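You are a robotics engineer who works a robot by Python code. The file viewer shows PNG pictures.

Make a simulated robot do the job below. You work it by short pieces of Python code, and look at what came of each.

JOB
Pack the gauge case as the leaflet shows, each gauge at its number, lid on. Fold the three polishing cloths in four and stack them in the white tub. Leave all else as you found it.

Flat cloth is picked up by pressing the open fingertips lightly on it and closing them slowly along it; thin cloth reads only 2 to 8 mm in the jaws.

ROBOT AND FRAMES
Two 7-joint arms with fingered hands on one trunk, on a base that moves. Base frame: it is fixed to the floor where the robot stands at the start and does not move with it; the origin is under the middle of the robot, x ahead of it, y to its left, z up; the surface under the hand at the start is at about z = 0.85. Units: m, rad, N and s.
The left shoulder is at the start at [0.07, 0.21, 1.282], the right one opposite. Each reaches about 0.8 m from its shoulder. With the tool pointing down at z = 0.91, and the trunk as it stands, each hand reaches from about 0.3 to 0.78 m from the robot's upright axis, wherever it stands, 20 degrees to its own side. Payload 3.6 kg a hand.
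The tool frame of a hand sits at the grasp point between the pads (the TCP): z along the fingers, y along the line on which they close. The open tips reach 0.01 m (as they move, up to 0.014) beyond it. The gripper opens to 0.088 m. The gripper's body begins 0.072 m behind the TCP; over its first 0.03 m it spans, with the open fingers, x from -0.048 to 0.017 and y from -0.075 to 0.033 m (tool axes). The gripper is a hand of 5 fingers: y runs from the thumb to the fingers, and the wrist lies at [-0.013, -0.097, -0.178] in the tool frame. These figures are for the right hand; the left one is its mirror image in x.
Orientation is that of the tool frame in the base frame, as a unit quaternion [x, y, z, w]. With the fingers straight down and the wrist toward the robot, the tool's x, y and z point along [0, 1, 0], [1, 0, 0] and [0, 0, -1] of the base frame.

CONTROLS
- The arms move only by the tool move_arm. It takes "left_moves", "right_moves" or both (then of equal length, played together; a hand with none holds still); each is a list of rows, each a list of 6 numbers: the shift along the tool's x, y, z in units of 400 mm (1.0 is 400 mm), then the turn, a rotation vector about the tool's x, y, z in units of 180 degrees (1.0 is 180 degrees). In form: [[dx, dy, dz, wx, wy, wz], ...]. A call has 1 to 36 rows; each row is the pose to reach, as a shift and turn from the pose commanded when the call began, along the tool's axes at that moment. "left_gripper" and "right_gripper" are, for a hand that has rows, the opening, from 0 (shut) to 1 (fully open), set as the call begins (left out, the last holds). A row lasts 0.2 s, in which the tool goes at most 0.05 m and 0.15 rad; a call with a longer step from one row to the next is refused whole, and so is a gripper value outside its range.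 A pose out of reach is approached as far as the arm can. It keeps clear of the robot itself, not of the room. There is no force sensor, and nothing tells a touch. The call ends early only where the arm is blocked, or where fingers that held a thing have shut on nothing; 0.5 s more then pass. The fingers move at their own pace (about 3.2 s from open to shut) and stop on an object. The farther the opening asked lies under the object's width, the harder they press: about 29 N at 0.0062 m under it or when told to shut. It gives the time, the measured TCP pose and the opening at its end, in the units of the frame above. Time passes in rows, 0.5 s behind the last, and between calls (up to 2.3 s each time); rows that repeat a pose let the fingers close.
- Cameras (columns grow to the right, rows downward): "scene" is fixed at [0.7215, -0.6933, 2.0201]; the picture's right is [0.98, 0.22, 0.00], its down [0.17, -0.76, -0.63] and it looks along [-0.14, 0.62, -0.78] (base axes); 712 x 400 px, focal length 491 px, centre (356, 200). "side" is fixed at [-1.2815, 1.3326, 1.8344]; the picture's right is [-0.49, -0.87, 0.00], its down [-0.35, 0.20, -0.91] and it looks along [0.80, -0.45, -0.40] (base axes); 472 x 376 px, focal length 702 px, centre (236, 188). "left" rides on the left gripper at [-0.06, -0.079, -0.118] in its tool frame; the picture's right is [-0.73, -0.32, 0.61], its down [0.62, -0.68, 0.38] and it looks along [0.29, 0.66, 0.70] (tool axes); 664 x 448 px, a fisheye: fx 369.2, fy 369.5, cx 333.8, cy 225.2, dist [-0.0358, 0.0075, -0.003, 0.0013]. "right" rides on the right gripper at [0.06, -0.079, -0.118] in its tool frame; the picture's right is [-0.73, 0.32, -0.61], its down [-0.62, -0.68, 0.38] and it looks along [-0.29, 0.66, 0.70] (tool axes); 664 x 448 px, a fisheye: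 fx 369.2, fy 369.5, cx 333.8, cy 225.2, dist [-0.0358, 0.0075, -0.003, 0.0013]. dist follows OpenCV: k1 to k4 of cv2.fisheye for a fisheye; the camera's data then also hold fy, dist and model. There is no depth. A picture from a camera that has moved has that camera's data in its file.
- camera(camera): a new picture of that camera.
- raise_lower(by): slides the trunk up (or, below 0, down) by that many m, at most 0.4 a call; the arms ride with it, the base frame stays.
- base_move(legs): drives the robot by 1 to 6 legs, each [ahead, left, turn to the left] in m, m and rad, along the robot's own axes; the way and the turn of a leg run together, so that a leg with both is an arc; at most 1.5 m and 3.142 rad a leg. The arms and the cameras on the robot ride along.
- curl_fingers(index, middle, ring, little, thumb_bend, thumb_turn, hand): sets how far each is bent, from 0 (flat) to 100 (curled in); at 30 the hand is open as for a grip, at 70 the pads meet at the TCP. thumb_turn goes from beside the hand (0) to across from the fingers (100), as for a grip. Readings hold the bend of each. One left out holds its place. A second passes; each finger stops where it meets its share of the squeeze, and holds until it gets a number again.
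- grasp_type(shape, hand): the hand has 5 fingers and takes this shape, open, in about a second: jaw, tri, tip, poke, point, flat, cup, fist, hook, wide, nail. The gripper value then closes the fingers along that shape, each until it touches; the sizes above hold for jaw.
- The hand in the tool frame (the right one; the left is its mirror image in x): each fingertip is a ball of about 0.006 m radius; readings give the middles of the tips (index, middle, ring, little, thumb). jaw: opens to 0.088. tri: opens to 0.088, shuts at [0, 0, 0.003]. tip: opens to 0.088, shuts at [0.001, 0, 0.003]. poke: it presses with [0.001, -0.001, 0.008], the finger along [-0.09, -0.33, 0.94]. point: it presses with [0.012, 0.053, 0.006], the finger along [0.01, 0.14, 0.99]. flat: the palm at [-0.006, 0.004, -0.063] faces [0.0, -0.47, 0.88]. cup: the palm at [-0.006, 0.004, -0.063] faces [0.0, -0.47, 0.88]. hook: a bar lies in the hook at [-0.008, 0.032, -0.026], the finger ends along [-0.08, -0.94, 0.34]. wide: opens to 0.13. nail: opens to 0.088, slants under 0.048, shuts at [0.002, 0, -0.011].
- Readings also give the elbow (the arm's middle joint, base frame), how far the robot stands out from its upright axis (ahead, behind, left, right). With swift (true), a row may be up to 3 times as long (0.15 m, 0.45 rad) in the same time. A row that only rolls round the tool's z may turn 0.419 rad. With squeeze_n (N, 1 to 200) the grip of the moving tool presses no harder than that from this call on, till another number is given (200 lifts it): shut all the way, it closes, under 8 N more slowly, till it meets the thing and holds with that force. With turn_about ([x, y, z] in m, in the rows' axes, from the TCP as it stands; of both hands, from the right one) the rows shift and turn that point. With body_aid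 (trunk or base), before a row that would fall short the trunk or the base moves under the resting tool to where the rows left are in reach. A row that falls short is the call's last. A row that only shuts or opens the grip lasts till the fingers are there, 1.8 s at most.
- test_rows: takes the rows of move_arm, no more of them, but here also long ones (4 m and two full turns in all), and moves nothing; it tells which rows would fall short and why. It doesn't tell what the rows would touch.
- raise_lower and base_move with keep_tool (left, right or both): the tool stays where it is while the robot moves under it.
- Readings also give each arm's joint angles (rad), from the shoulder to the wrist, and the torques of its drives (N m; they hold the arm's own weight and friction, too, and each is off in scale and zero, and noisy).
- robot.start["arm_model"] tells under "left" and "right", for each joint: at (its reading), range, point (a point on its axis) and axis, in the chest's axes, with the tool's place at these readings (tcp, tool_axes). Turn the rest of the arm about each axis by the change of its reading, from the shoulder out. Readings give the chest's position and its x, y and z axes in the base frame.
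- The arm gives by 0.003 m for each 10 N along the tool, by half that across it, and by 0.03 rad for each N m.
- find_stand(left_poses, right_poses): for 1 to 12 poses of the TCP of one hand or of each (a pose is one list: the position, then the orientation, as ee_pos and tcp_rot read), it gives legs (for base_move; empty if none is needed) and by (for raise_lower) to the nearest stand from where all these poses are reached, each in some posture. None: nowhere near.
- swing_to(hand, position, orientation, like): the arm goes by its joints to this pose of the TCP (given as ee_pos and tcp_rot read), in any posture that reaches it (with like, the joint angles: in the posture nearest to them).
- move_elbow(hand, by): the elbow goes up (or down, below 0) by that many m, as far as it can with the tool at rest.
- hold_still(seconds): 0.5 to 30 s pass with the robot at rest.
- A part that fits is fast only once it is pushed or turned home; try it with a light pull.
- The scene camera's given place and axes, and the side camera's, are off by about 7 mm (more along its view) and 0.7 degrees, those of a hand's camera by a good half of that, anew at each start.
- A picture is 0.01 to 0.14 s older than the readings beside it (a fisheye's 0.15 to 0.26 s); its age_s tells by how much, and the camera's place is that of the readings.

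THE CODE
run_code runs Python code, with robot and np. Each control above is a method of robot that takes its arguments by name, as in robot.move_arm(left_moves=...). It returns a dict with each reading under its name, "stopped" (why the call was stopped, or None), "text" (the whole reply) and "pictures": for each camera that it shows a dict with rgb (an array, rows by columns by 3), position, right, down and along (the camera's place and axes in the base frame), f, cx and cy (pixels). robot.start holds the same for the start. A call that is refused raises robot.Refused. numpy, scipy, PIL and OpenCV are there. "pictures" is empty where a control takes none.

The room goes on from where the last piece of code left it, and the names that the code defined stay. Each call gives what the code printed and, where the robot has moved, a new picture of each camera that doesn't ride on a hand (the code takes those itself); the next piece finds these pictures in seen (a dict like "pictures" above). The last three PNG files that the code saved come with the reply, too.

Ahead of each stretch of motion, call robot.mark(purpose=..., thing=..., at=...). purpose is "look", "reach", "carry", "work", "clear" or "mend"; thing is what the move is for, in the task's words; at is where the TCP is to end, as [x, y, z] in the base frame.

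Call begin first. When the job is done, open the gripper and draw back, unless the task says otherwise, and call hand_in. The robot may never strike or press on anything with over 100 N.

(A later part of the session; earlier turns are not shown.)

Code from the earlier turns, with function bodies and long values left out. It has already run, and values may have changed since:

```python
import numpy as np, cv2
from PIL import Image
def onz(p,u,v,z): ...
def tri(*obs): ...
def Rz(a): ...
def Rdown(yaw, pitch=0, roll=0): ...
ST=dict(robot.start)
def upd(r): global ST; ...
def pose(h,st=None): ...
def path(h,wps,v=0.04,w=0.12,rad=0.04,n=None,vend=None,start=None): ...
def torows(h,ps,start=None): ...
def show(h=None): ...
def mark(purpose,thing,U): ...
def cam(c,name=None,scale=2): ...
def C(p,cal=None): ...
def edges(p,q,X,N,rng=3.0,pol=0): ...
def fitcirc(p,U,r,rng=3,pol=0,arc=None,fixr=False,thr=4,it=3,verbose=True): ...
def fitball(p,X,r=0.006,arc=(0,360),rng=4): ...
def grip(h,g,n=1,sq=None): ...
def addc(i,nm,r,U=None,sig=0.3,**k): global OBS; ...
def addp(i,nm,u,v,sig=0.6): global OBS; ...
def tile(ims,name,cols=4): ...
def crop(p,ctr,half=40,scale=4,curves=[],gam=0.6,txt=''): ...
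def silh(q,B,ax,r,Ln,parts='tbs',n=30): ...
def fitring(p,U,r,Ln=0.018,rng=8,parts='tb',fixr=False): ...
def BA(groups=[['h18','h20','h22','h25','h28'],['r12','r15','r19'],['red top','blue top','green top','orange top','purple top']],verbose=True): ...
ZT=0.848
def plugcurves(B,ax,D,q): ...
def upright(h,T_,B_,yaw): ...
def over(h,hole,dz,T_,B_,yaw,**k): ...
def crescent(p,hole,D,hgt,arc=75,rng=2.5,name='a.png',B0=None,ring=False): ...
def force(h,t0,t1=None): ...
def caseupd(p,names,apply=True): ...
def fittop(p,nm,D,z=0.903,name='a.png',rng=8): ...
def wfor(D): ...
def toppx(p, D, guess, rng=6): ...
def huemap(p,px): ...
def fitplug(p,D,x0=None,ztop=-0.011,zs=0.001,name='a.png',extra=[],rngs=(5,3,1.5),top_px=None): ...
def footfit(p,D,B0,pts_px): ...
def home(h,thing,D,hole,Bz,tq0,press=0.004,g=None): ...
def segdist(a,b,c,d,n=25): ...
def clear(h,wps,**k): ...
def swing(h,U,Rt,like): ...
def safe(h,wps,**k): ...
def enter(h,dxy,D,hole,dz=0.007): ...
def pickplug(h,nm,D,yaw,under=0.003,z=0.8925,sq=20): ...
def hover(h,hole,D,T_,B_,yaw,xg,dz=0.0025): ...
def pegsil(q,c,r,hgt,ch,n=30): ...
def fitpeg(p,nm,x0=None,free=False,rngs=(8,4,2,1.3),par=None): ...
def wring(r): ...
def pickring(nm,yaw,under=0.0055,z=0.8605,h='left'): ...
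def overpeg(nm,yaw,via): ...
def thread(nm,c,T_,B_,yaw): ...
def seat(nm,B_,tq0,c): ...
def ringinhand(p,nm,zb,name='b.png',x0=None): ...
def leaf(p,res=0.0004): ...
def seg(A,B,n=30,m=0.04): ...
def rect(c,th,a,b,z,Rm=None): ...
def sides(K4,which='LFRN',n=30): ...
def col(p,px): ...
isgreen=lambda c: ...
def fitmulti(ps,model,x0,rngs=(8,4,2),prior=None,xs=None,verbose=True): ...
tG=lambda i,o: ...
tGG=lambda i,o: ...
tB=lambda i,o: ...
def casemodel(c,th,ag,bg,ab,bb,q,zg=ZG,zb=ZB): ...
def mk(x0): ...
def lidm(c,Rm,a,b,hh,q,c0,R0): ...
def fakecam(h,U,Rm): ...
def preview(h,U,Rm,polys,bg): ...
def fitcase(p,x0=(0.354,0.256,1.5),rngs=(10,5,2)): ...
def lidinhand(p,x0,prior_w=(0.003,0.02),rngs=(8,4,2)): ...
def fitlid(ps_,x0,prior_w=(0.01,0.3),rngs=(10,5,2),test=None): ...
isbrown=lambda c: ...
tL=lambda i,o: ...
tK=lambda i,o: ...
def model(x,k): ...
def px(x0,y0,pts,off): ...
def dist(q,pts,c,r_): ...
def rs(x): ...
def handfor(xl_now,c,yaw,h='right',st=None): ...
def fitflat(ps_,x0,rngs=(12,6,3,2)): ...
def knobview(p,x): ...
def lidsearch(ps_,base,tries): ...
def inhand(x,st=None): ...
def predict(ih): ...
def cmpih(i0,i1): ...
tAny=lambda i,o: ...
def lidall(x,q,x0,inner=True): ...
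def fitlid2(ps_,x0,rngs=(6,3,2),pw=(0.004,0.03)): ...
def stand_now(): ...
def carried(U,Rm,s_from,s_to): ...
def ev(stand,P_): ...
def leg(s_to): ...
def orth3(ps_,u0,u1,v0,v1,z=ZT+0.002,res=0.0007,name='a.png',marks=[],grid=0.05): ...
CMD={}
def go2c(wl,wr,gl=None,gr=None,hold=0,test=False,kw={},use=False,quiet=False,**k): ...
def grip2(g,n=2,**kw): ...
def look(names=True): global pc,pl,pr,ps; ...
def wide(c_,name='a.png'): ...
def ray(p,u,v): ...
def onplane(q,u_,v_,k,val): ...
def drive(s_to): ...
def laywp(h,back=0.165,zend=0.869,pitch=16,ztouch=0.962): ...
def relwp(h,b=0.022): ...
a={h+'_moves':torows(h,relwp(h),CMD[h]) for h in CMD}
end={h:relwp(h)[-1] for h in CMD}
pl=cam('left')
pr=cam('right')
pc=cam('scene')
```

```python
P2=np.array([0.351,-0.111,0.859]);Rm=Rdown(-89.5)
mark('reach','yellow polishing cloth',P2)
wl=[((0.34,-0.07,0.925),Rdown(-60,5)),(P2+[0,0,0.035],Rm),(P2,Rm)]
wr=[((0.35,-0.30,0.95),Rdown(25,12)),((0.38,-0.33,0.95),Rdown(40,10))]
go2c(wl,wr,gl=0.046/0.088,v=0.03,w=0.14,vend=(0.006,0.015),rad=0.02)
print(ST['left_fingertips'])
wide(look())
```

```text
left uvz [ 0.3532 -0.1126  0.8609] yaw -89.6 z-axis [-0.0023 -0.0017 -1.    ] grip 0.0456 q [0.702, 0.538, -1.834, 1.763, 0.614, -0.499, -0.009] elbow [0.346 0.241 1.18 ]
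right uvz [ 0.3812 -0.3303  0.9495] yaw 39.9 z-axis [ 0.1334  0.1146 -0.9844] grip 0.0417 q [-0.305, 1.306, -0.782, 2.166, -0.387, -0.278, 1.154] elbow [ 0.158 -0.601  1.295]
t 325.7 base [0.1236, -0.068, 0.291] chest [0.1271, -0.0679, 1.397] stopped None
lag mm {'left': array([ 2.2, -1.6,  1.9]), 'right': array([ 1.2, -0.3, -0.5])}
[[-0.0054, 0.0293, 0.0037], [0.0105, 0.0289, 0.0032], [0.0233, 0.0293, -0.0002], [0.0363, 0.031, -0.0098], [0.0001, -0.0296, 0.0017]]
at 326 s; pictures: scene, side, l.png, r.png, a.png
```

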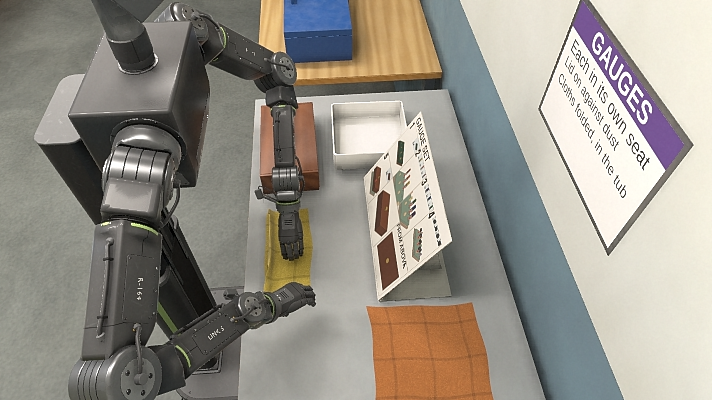

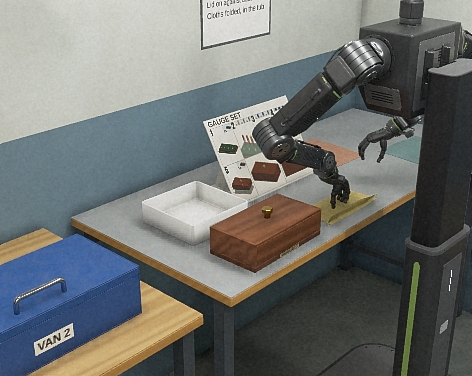

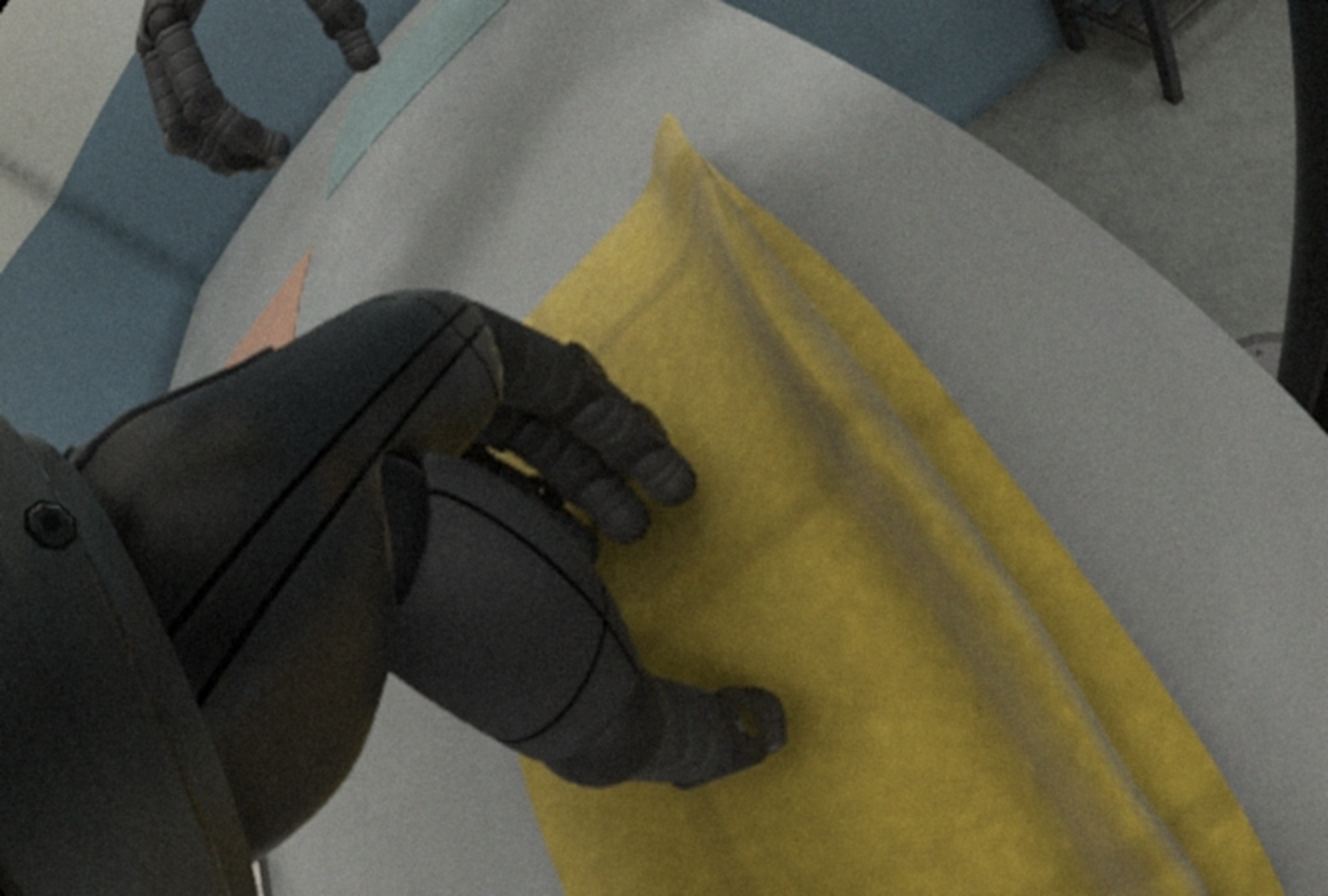

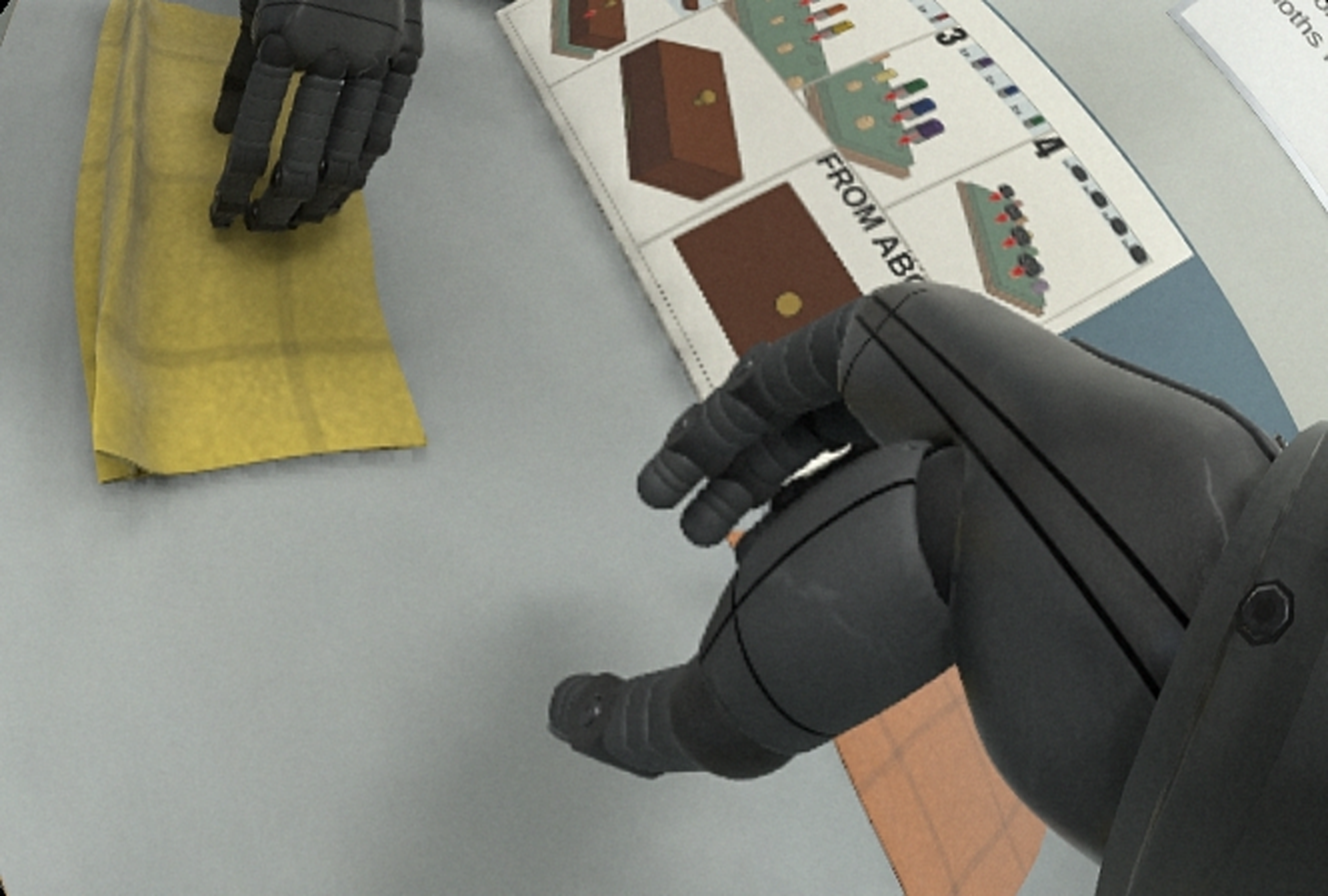

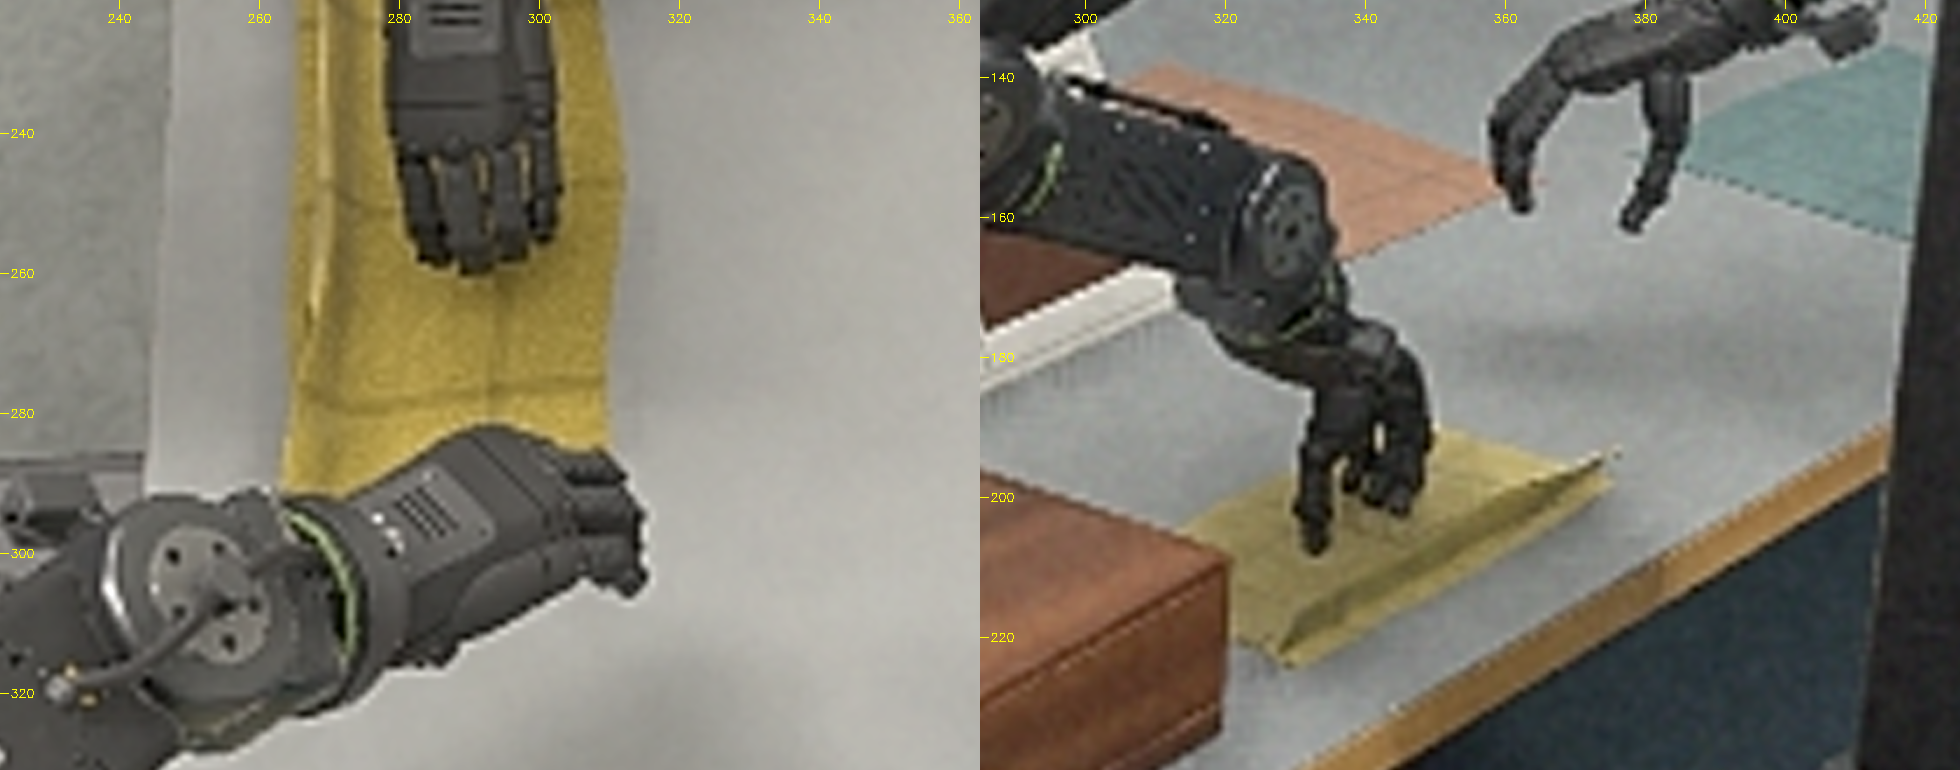

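```python
print('stool feet',onz(C(pl),587,50,0),onz(C(pl),537,24,0),'wall foot',onz(C(pl),490,62,0),onz(C(pl),530,28,0))
mark('work','yellow polishing cloth',P2)
grip('left',0,n=1)
wide(look())
```

```text
stool feet [-0.469  -0.8068  0.    ] [-0.4634 -1.0754  0.    ] wall foot [-0.1739 -1.0773 -0.    ] [-0.4252 -1.083   0.    ]
t 328.7 grip 0.0 tips [[-0.0056, 0.0034, 0.0039], [0.0089, 0.0017, 0.0035], [-0.0001, -0.0088, 0.0029]] stopped None [ 0.3535 -0.1119  0.8614]
at 329 s; pictures: scene, side, l.png, r.png, a.png
```

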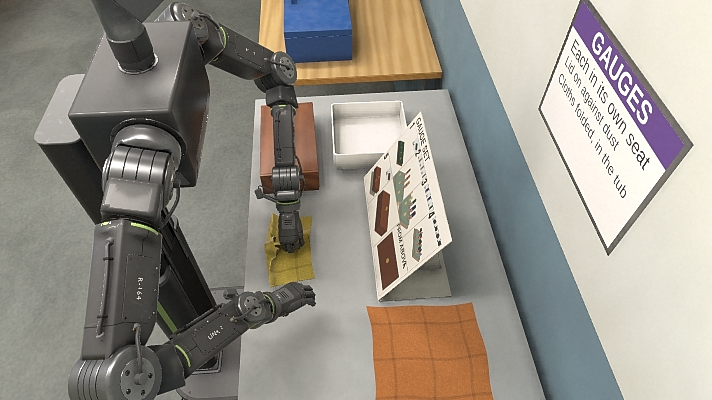

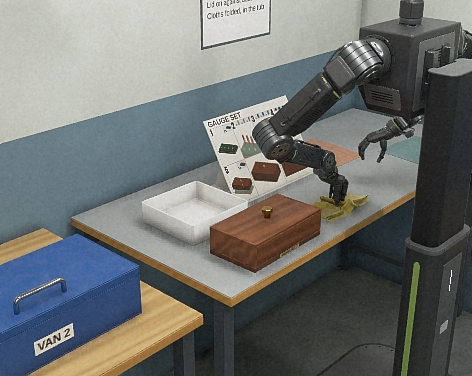

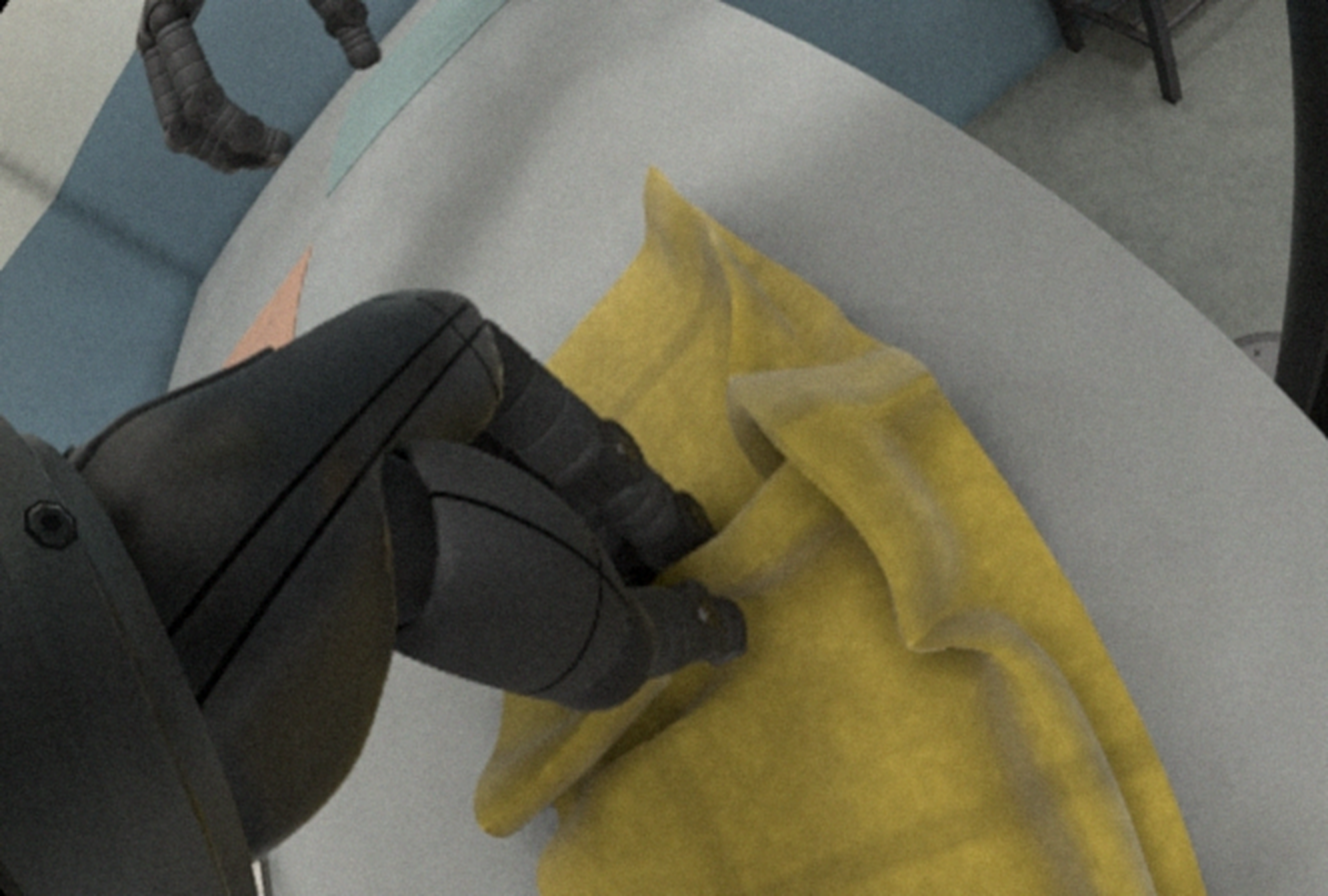

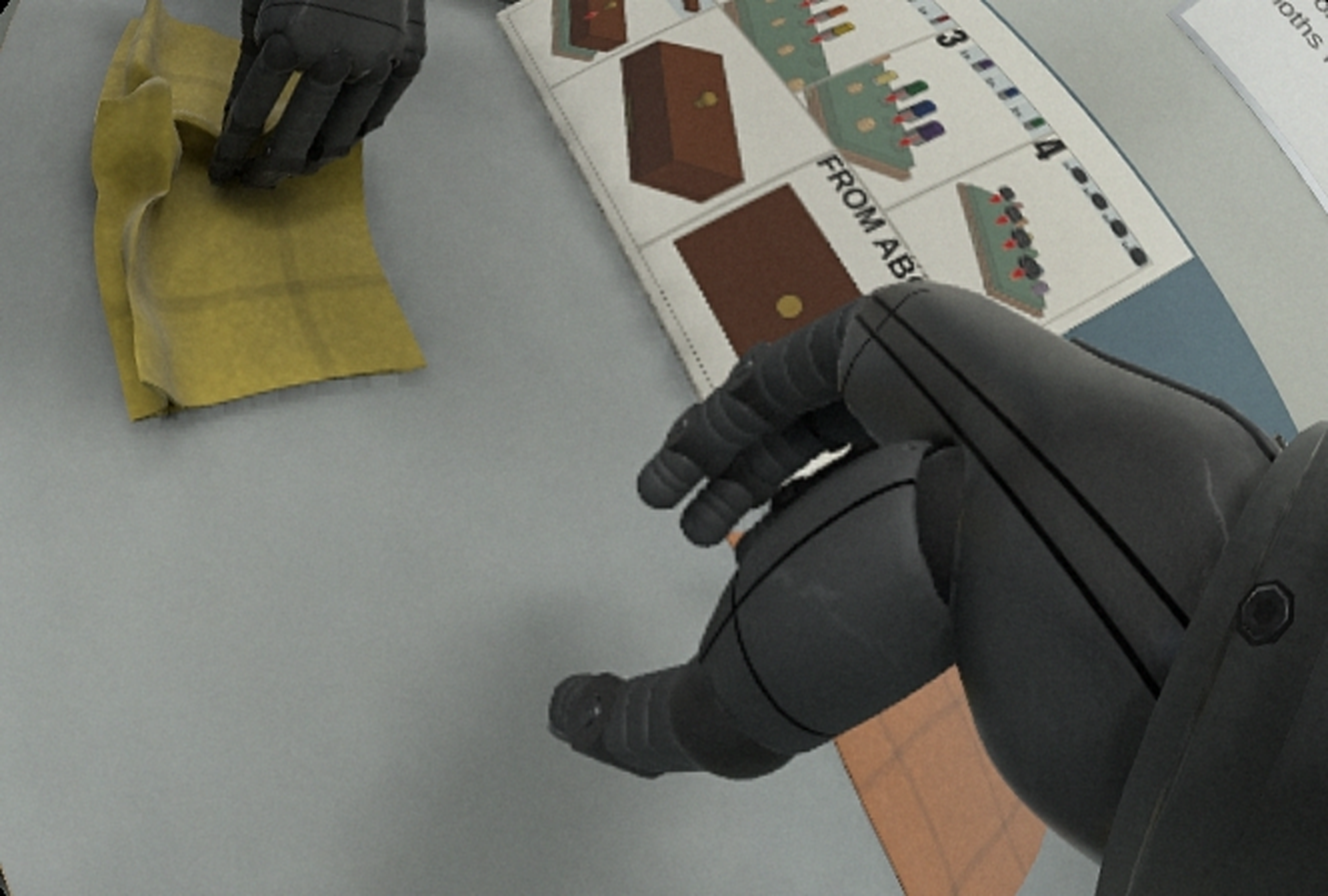

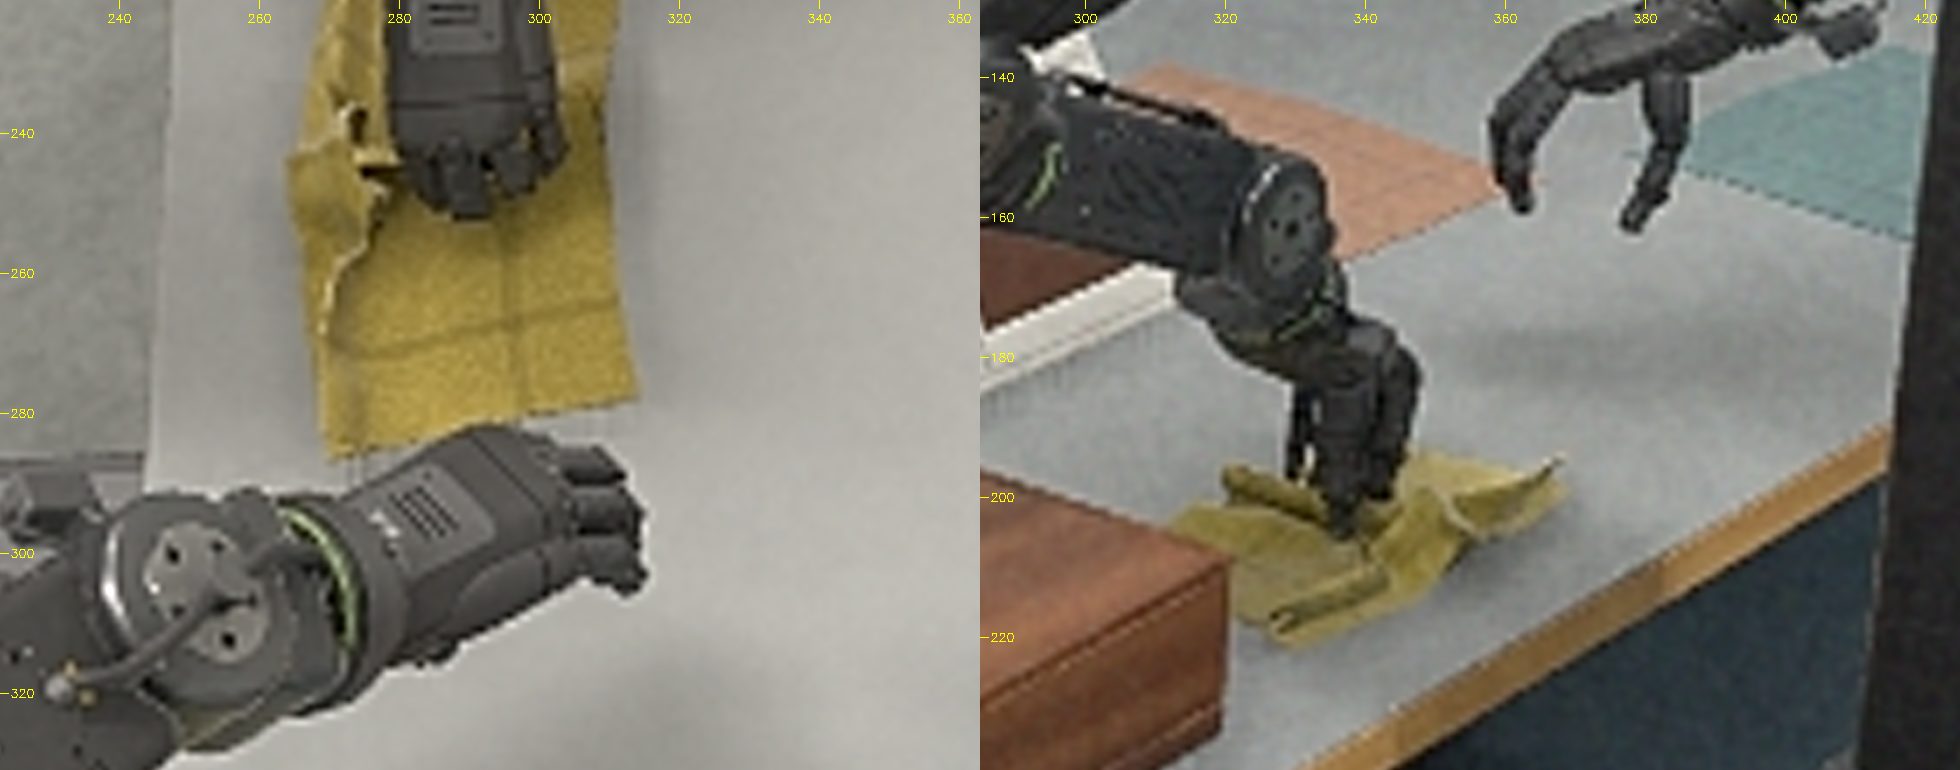

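```python
def go1(h,wps,grip=None,use=False,hold=0,kw={},test=False,**k):
    st=CMD[h] if use else pose(h);ps=path(h,wps,start=st,**k);ps+=[ps[-1]]*hold;a={h+'_moves':torows(h,ps,st)}
    t=robot.test_rows(**a)['text']
    if test: print(len(ps),t.split('\n')[0]);return
    if not t.startswith('every row'): print(t);raise RuntimeError('out of reach')
    if grip is not None:a[h+'_gripper']=float(grip)
    a.update(kw);r=upd(robot.move_arm(**a));CMD[h]=ps[-1];show(h);print('lag mm',np.round((pose(h)[0]-ps[-1][0])*1000,1))
    if r['stopped']: raise RuntimeError('stopped: '+str(r['stopped']))
CMD['left']=(CMD['left'][0]+[0.0022,-0.0012,0],CMD['left'][1])
mark('carry','yellow polishing cloth',(0.56,0.29,0.875))
a,Rm=CMD['left']
go1('left',[(a+[0,0,0.07],Rm)],use=True,v=0.014)
c_=look();wide(pose('left')[0])
```

```text
left uvz [ 0.3518 -0.1114  0.9292] yaw -89.6 z-axis [-0.0017  0.0023 -1.    ] grip 0.0 q [0.785, 0.616, -1.799, 2.018, 0.62, -0.67, 0.073] elbow [0.355 0.263 1.204]
t 331.4 base [0.1236, -0.068, 0.291] chest [0.1278, -0.0677, 1.397] stopped None
lag mm [-1.4  0.8  0.2]
at 331 s; pictures: scene, side, l.png, r.png, a.png
```

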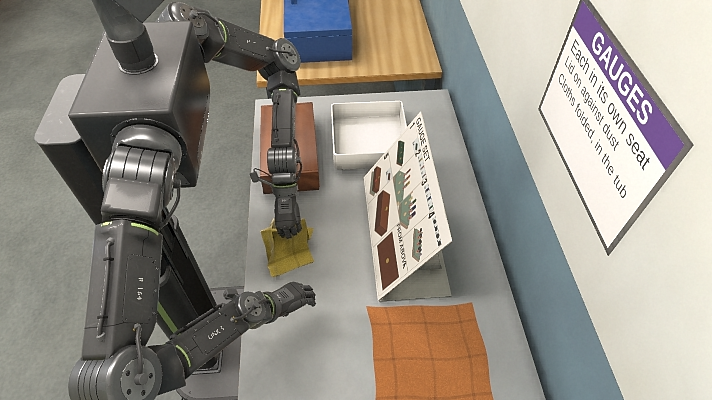

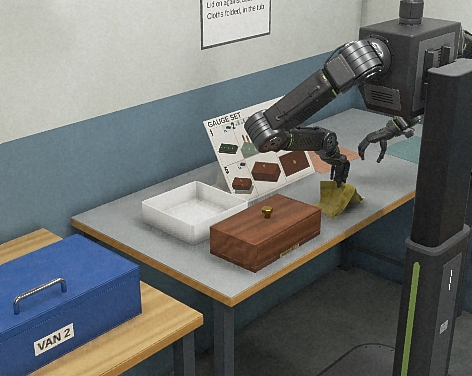

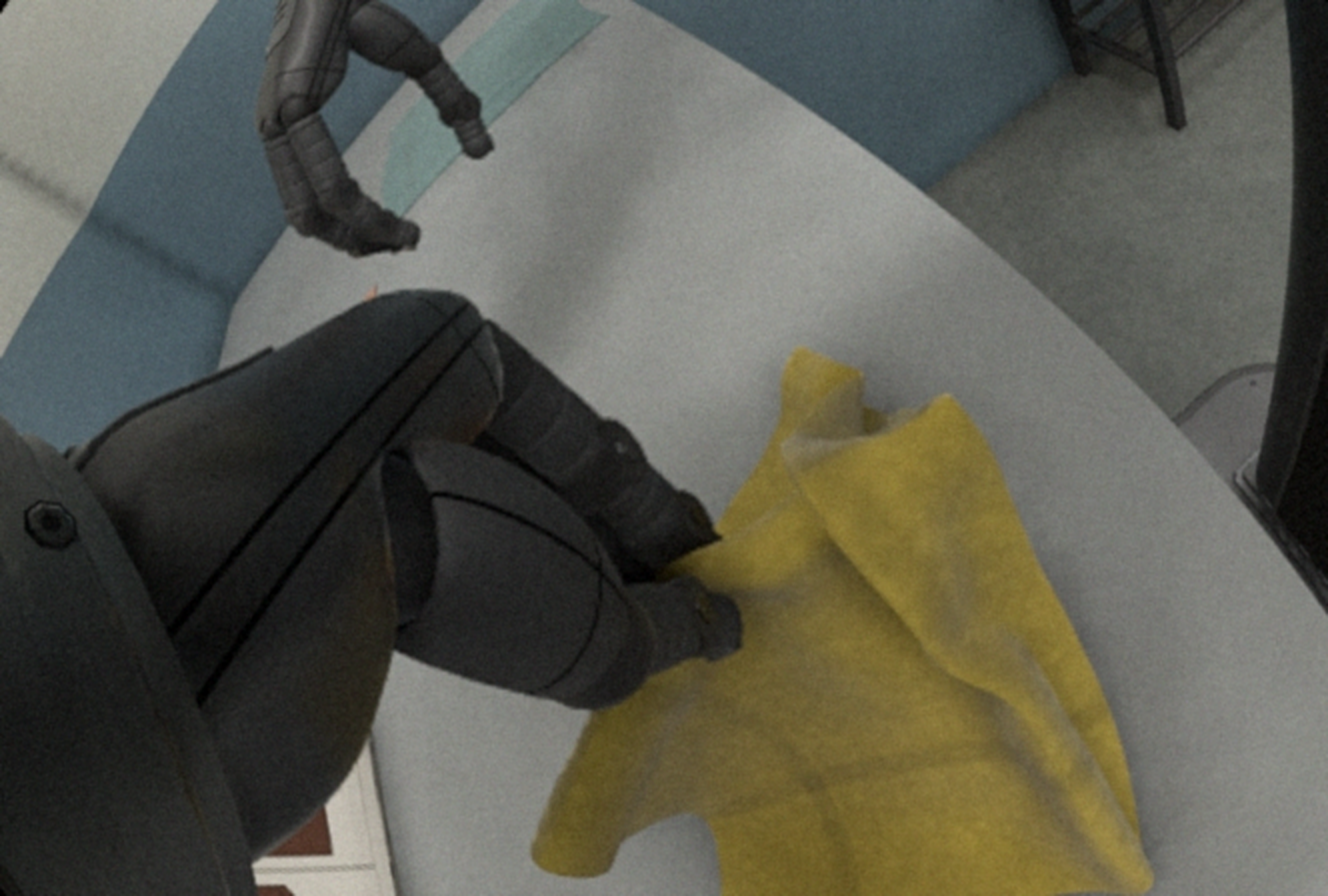

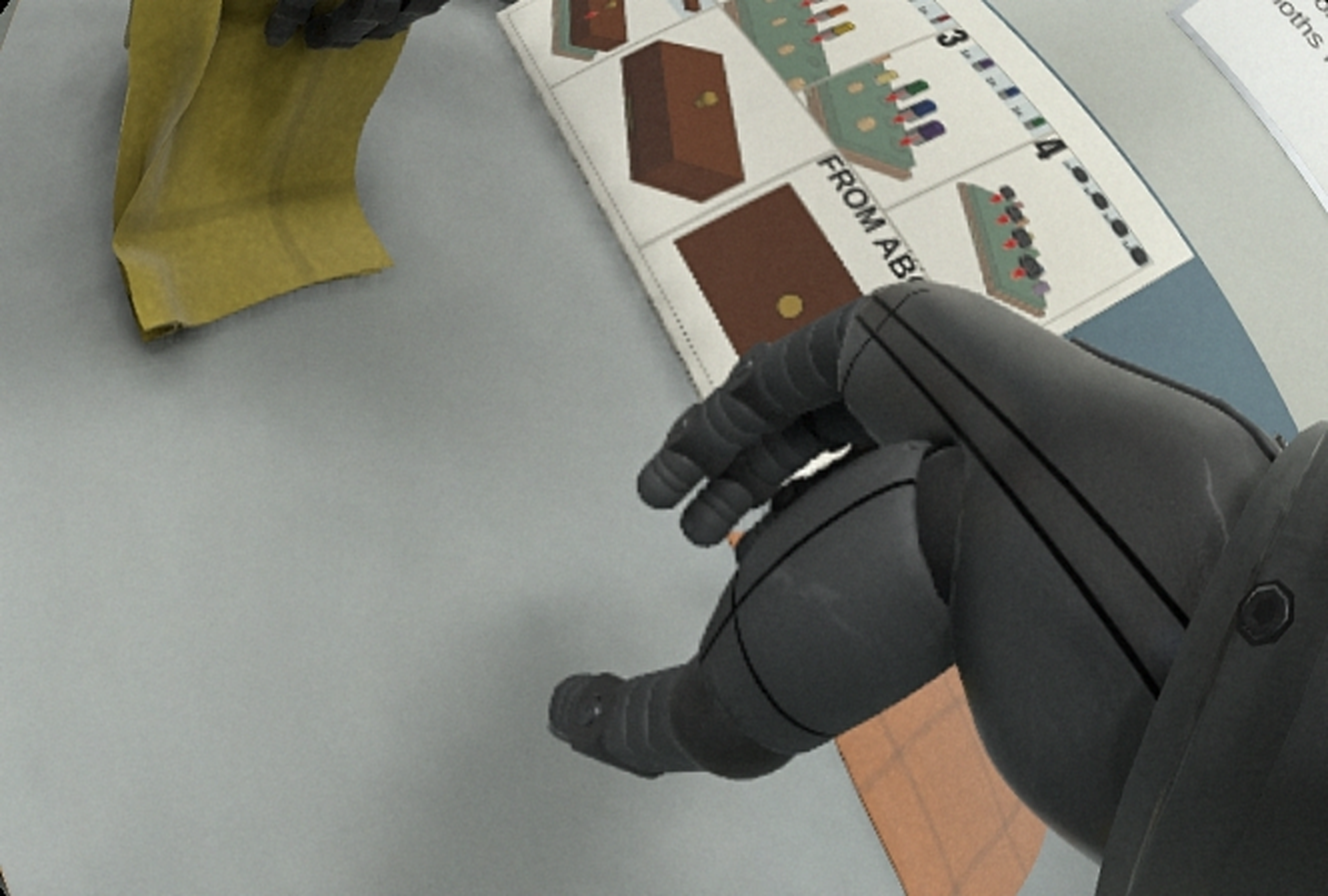

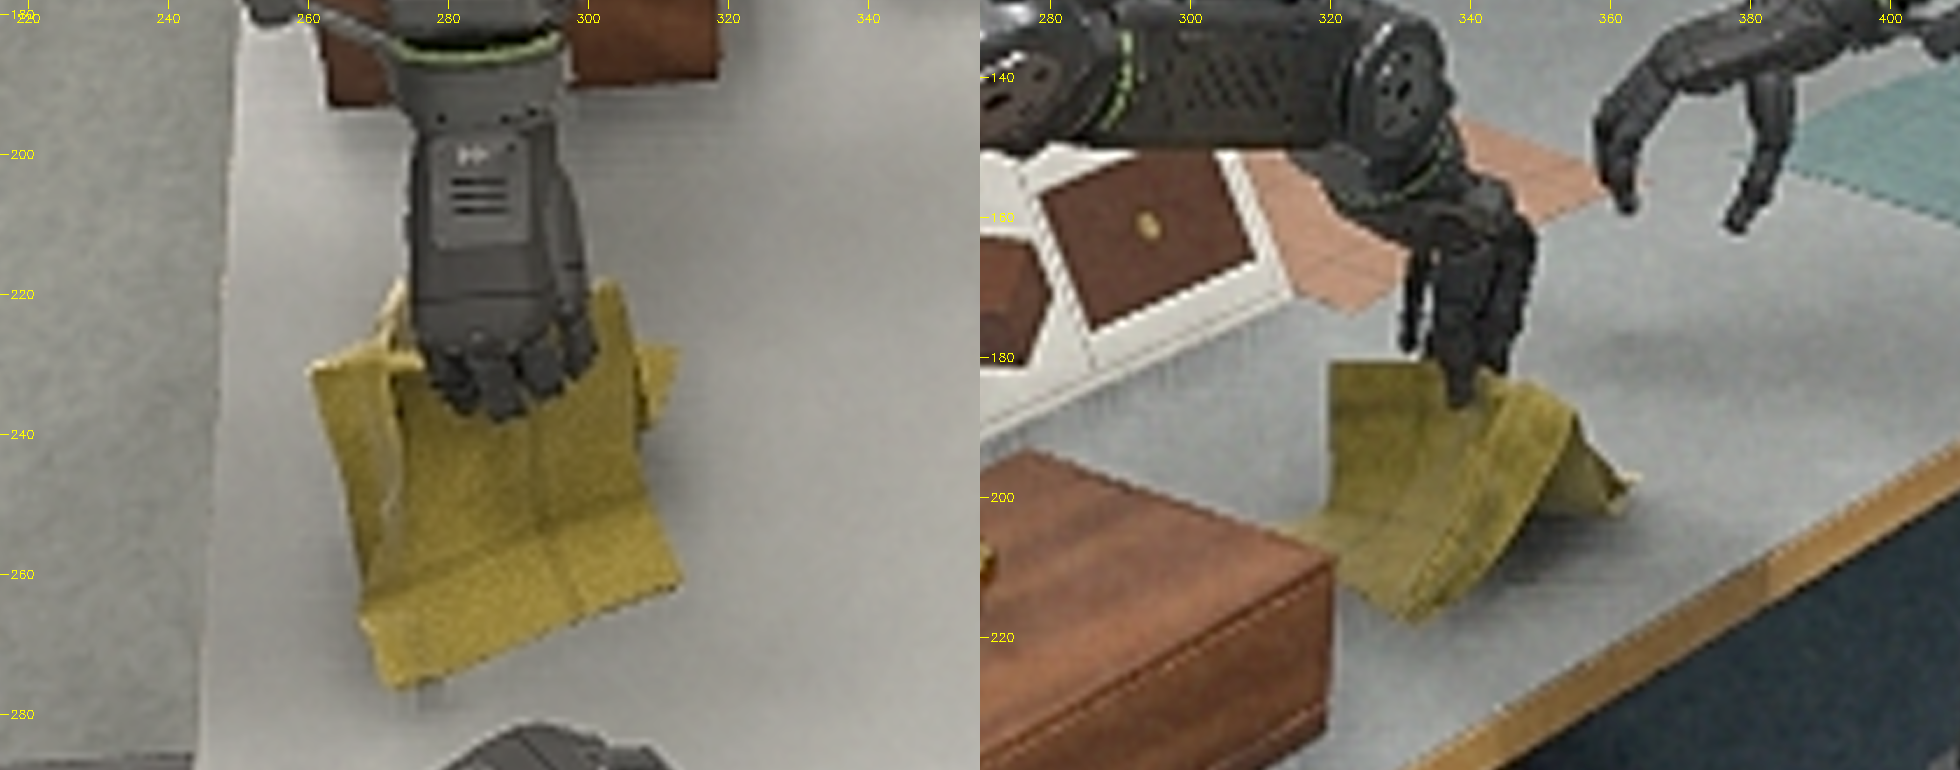

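```python
import inspect
show('left');show('right');print(stand_now())
```

```text
left uvz [ 0.3518 -0.1114  0.9292] yaw -89.6 z-axis [-0.0017  0.0023 -1.    ] grip 0.0 q [0.785, 0.616, -1.799, 2.018, 0.62, -0.67, 0.073] elbow [0.355 0.263 1.204]
t 331.4 base [0.1236, -0.068, 0.291] chest [0.1278, -0.0677, 1.397] stopped None
right uvz [ 0.3813 -0.3297  0.9492] yaw 39.9 z-axis [ 0.1334  0.1146 -0.9844] grip 0.0417 q [-0.307, 1.304, -0.782, 2.166, -0.389, -0.278, 1.152] elbow [ 0.158 -0.601  1.295]
t 331.4 base [0.1236, -0.068, 0.291] chest [0.1278, -0.0677, 1.397] stopped None
[ 0.0983 -0.1012 -0.3269]
at 331 s; pictures: none, as the robot has not moved
```

```python
c_=look();Image.fromarray(pc['rgb']).resize((1424,800),Image.LANCZOS).save('a.png');print(CMD['left'][0],CMD['right'][0])
```

```text
[ 0.3532 -0.1122  0.929 ] [ 0.38 -0.33  0.95]
at 331 s; pictures: l.png, r.png, a.png
```

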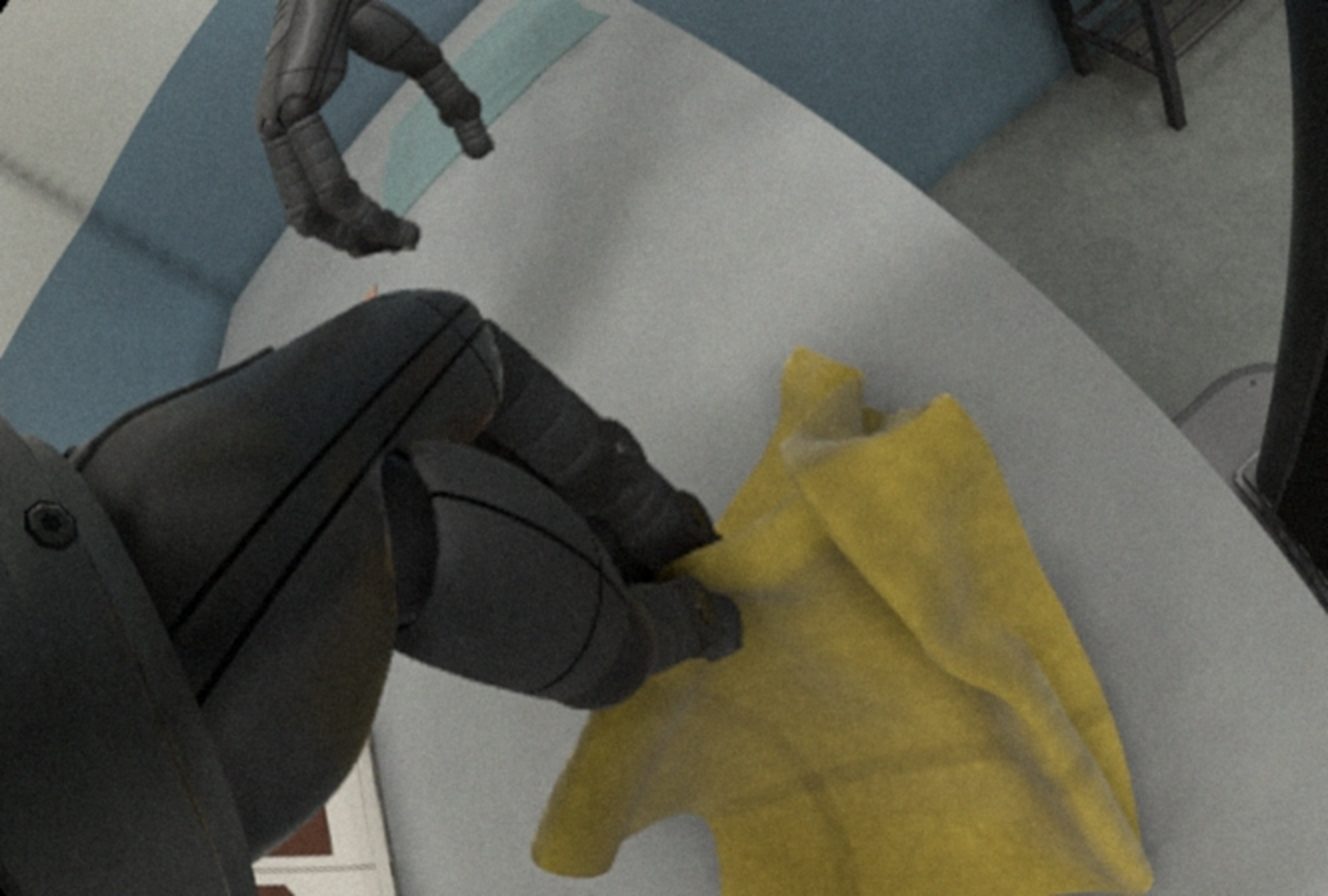

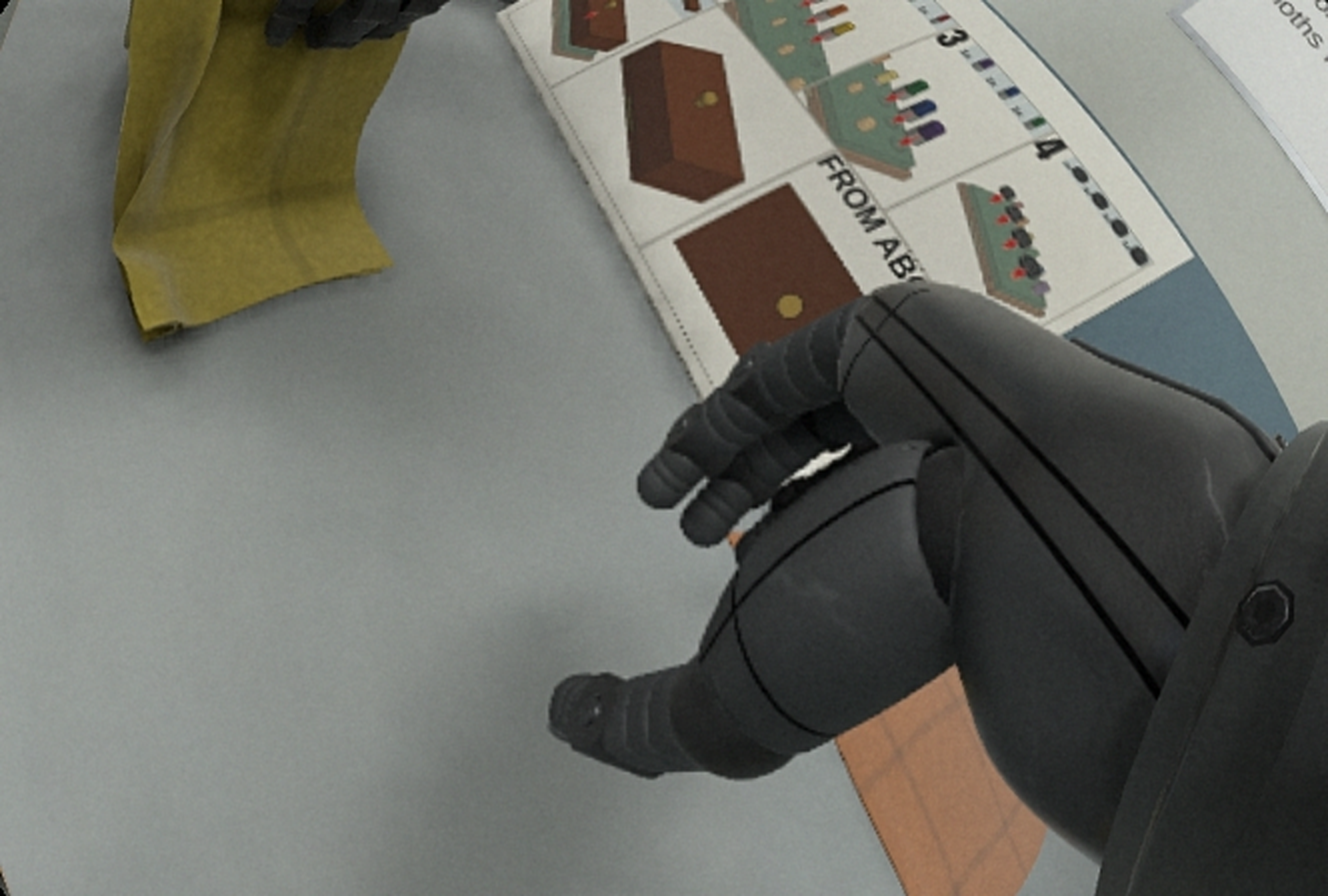

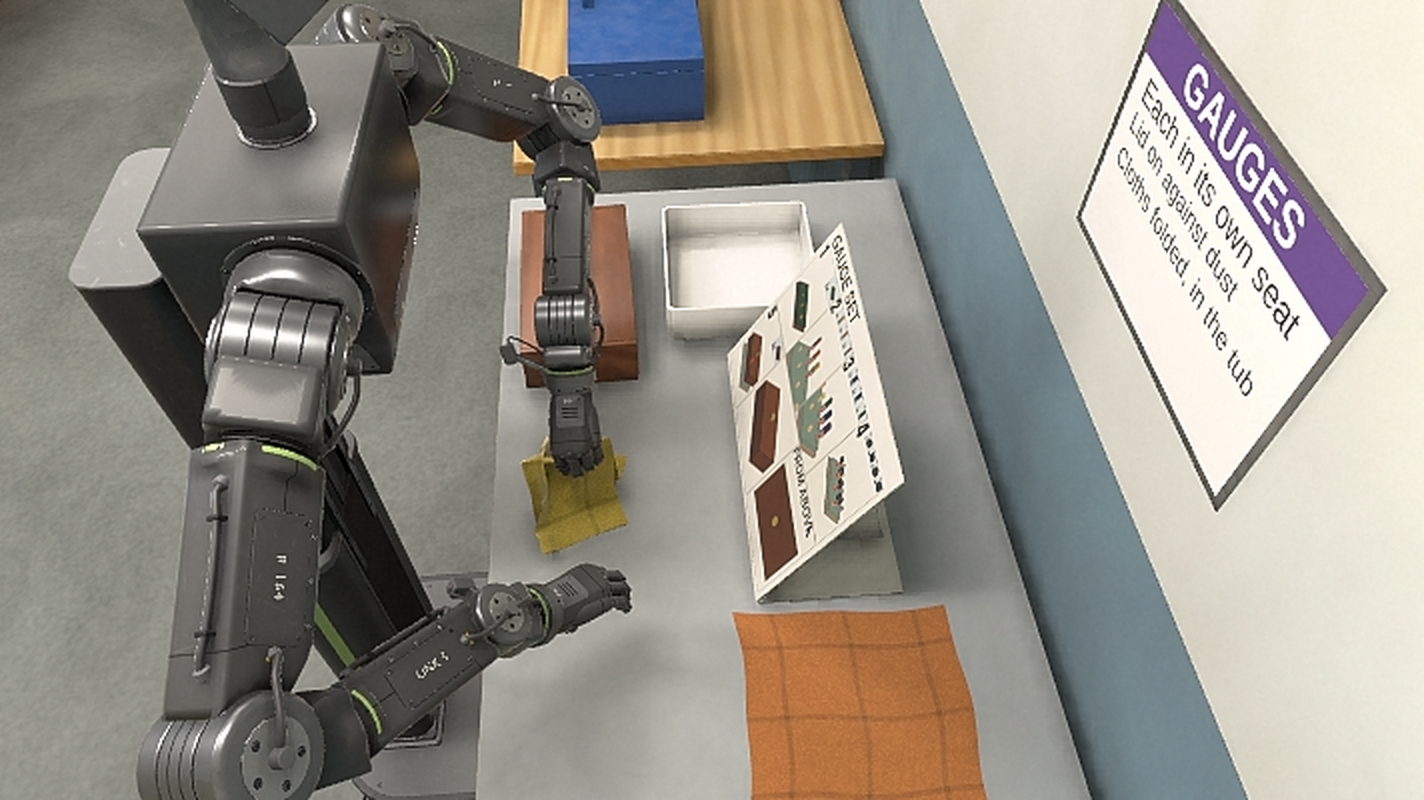

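```python
mark('work','yellow polishing cloth',(0.353,-0.112,1.01))
go1('left',[((0.353,-0.112,1.01),Rdown(-89.5))],use=True,hold=2,v=0.025)
c_=look();wide(np.array([0.353,-0.112,0.94]))
```

```text
left uvz [ 0.352  -0.1105  1.0102] yaw -89.6 z-axis [-0.0017  0.0023 -1.    ] grip 0.0 q [0.895, 0.67, -1.728, 2.258, 0.709, -0.852, 0.141] elbow [0.37  0.277 1.232]
t 332.9 base [0.1236, -0.068, 0.291] chest [0.1278, -0.0676, 1.397] stopped None
lag mm [-1.   1.5  0.2]
at 335 s; pictures: scene, side, l.png, r.png, a.png
```

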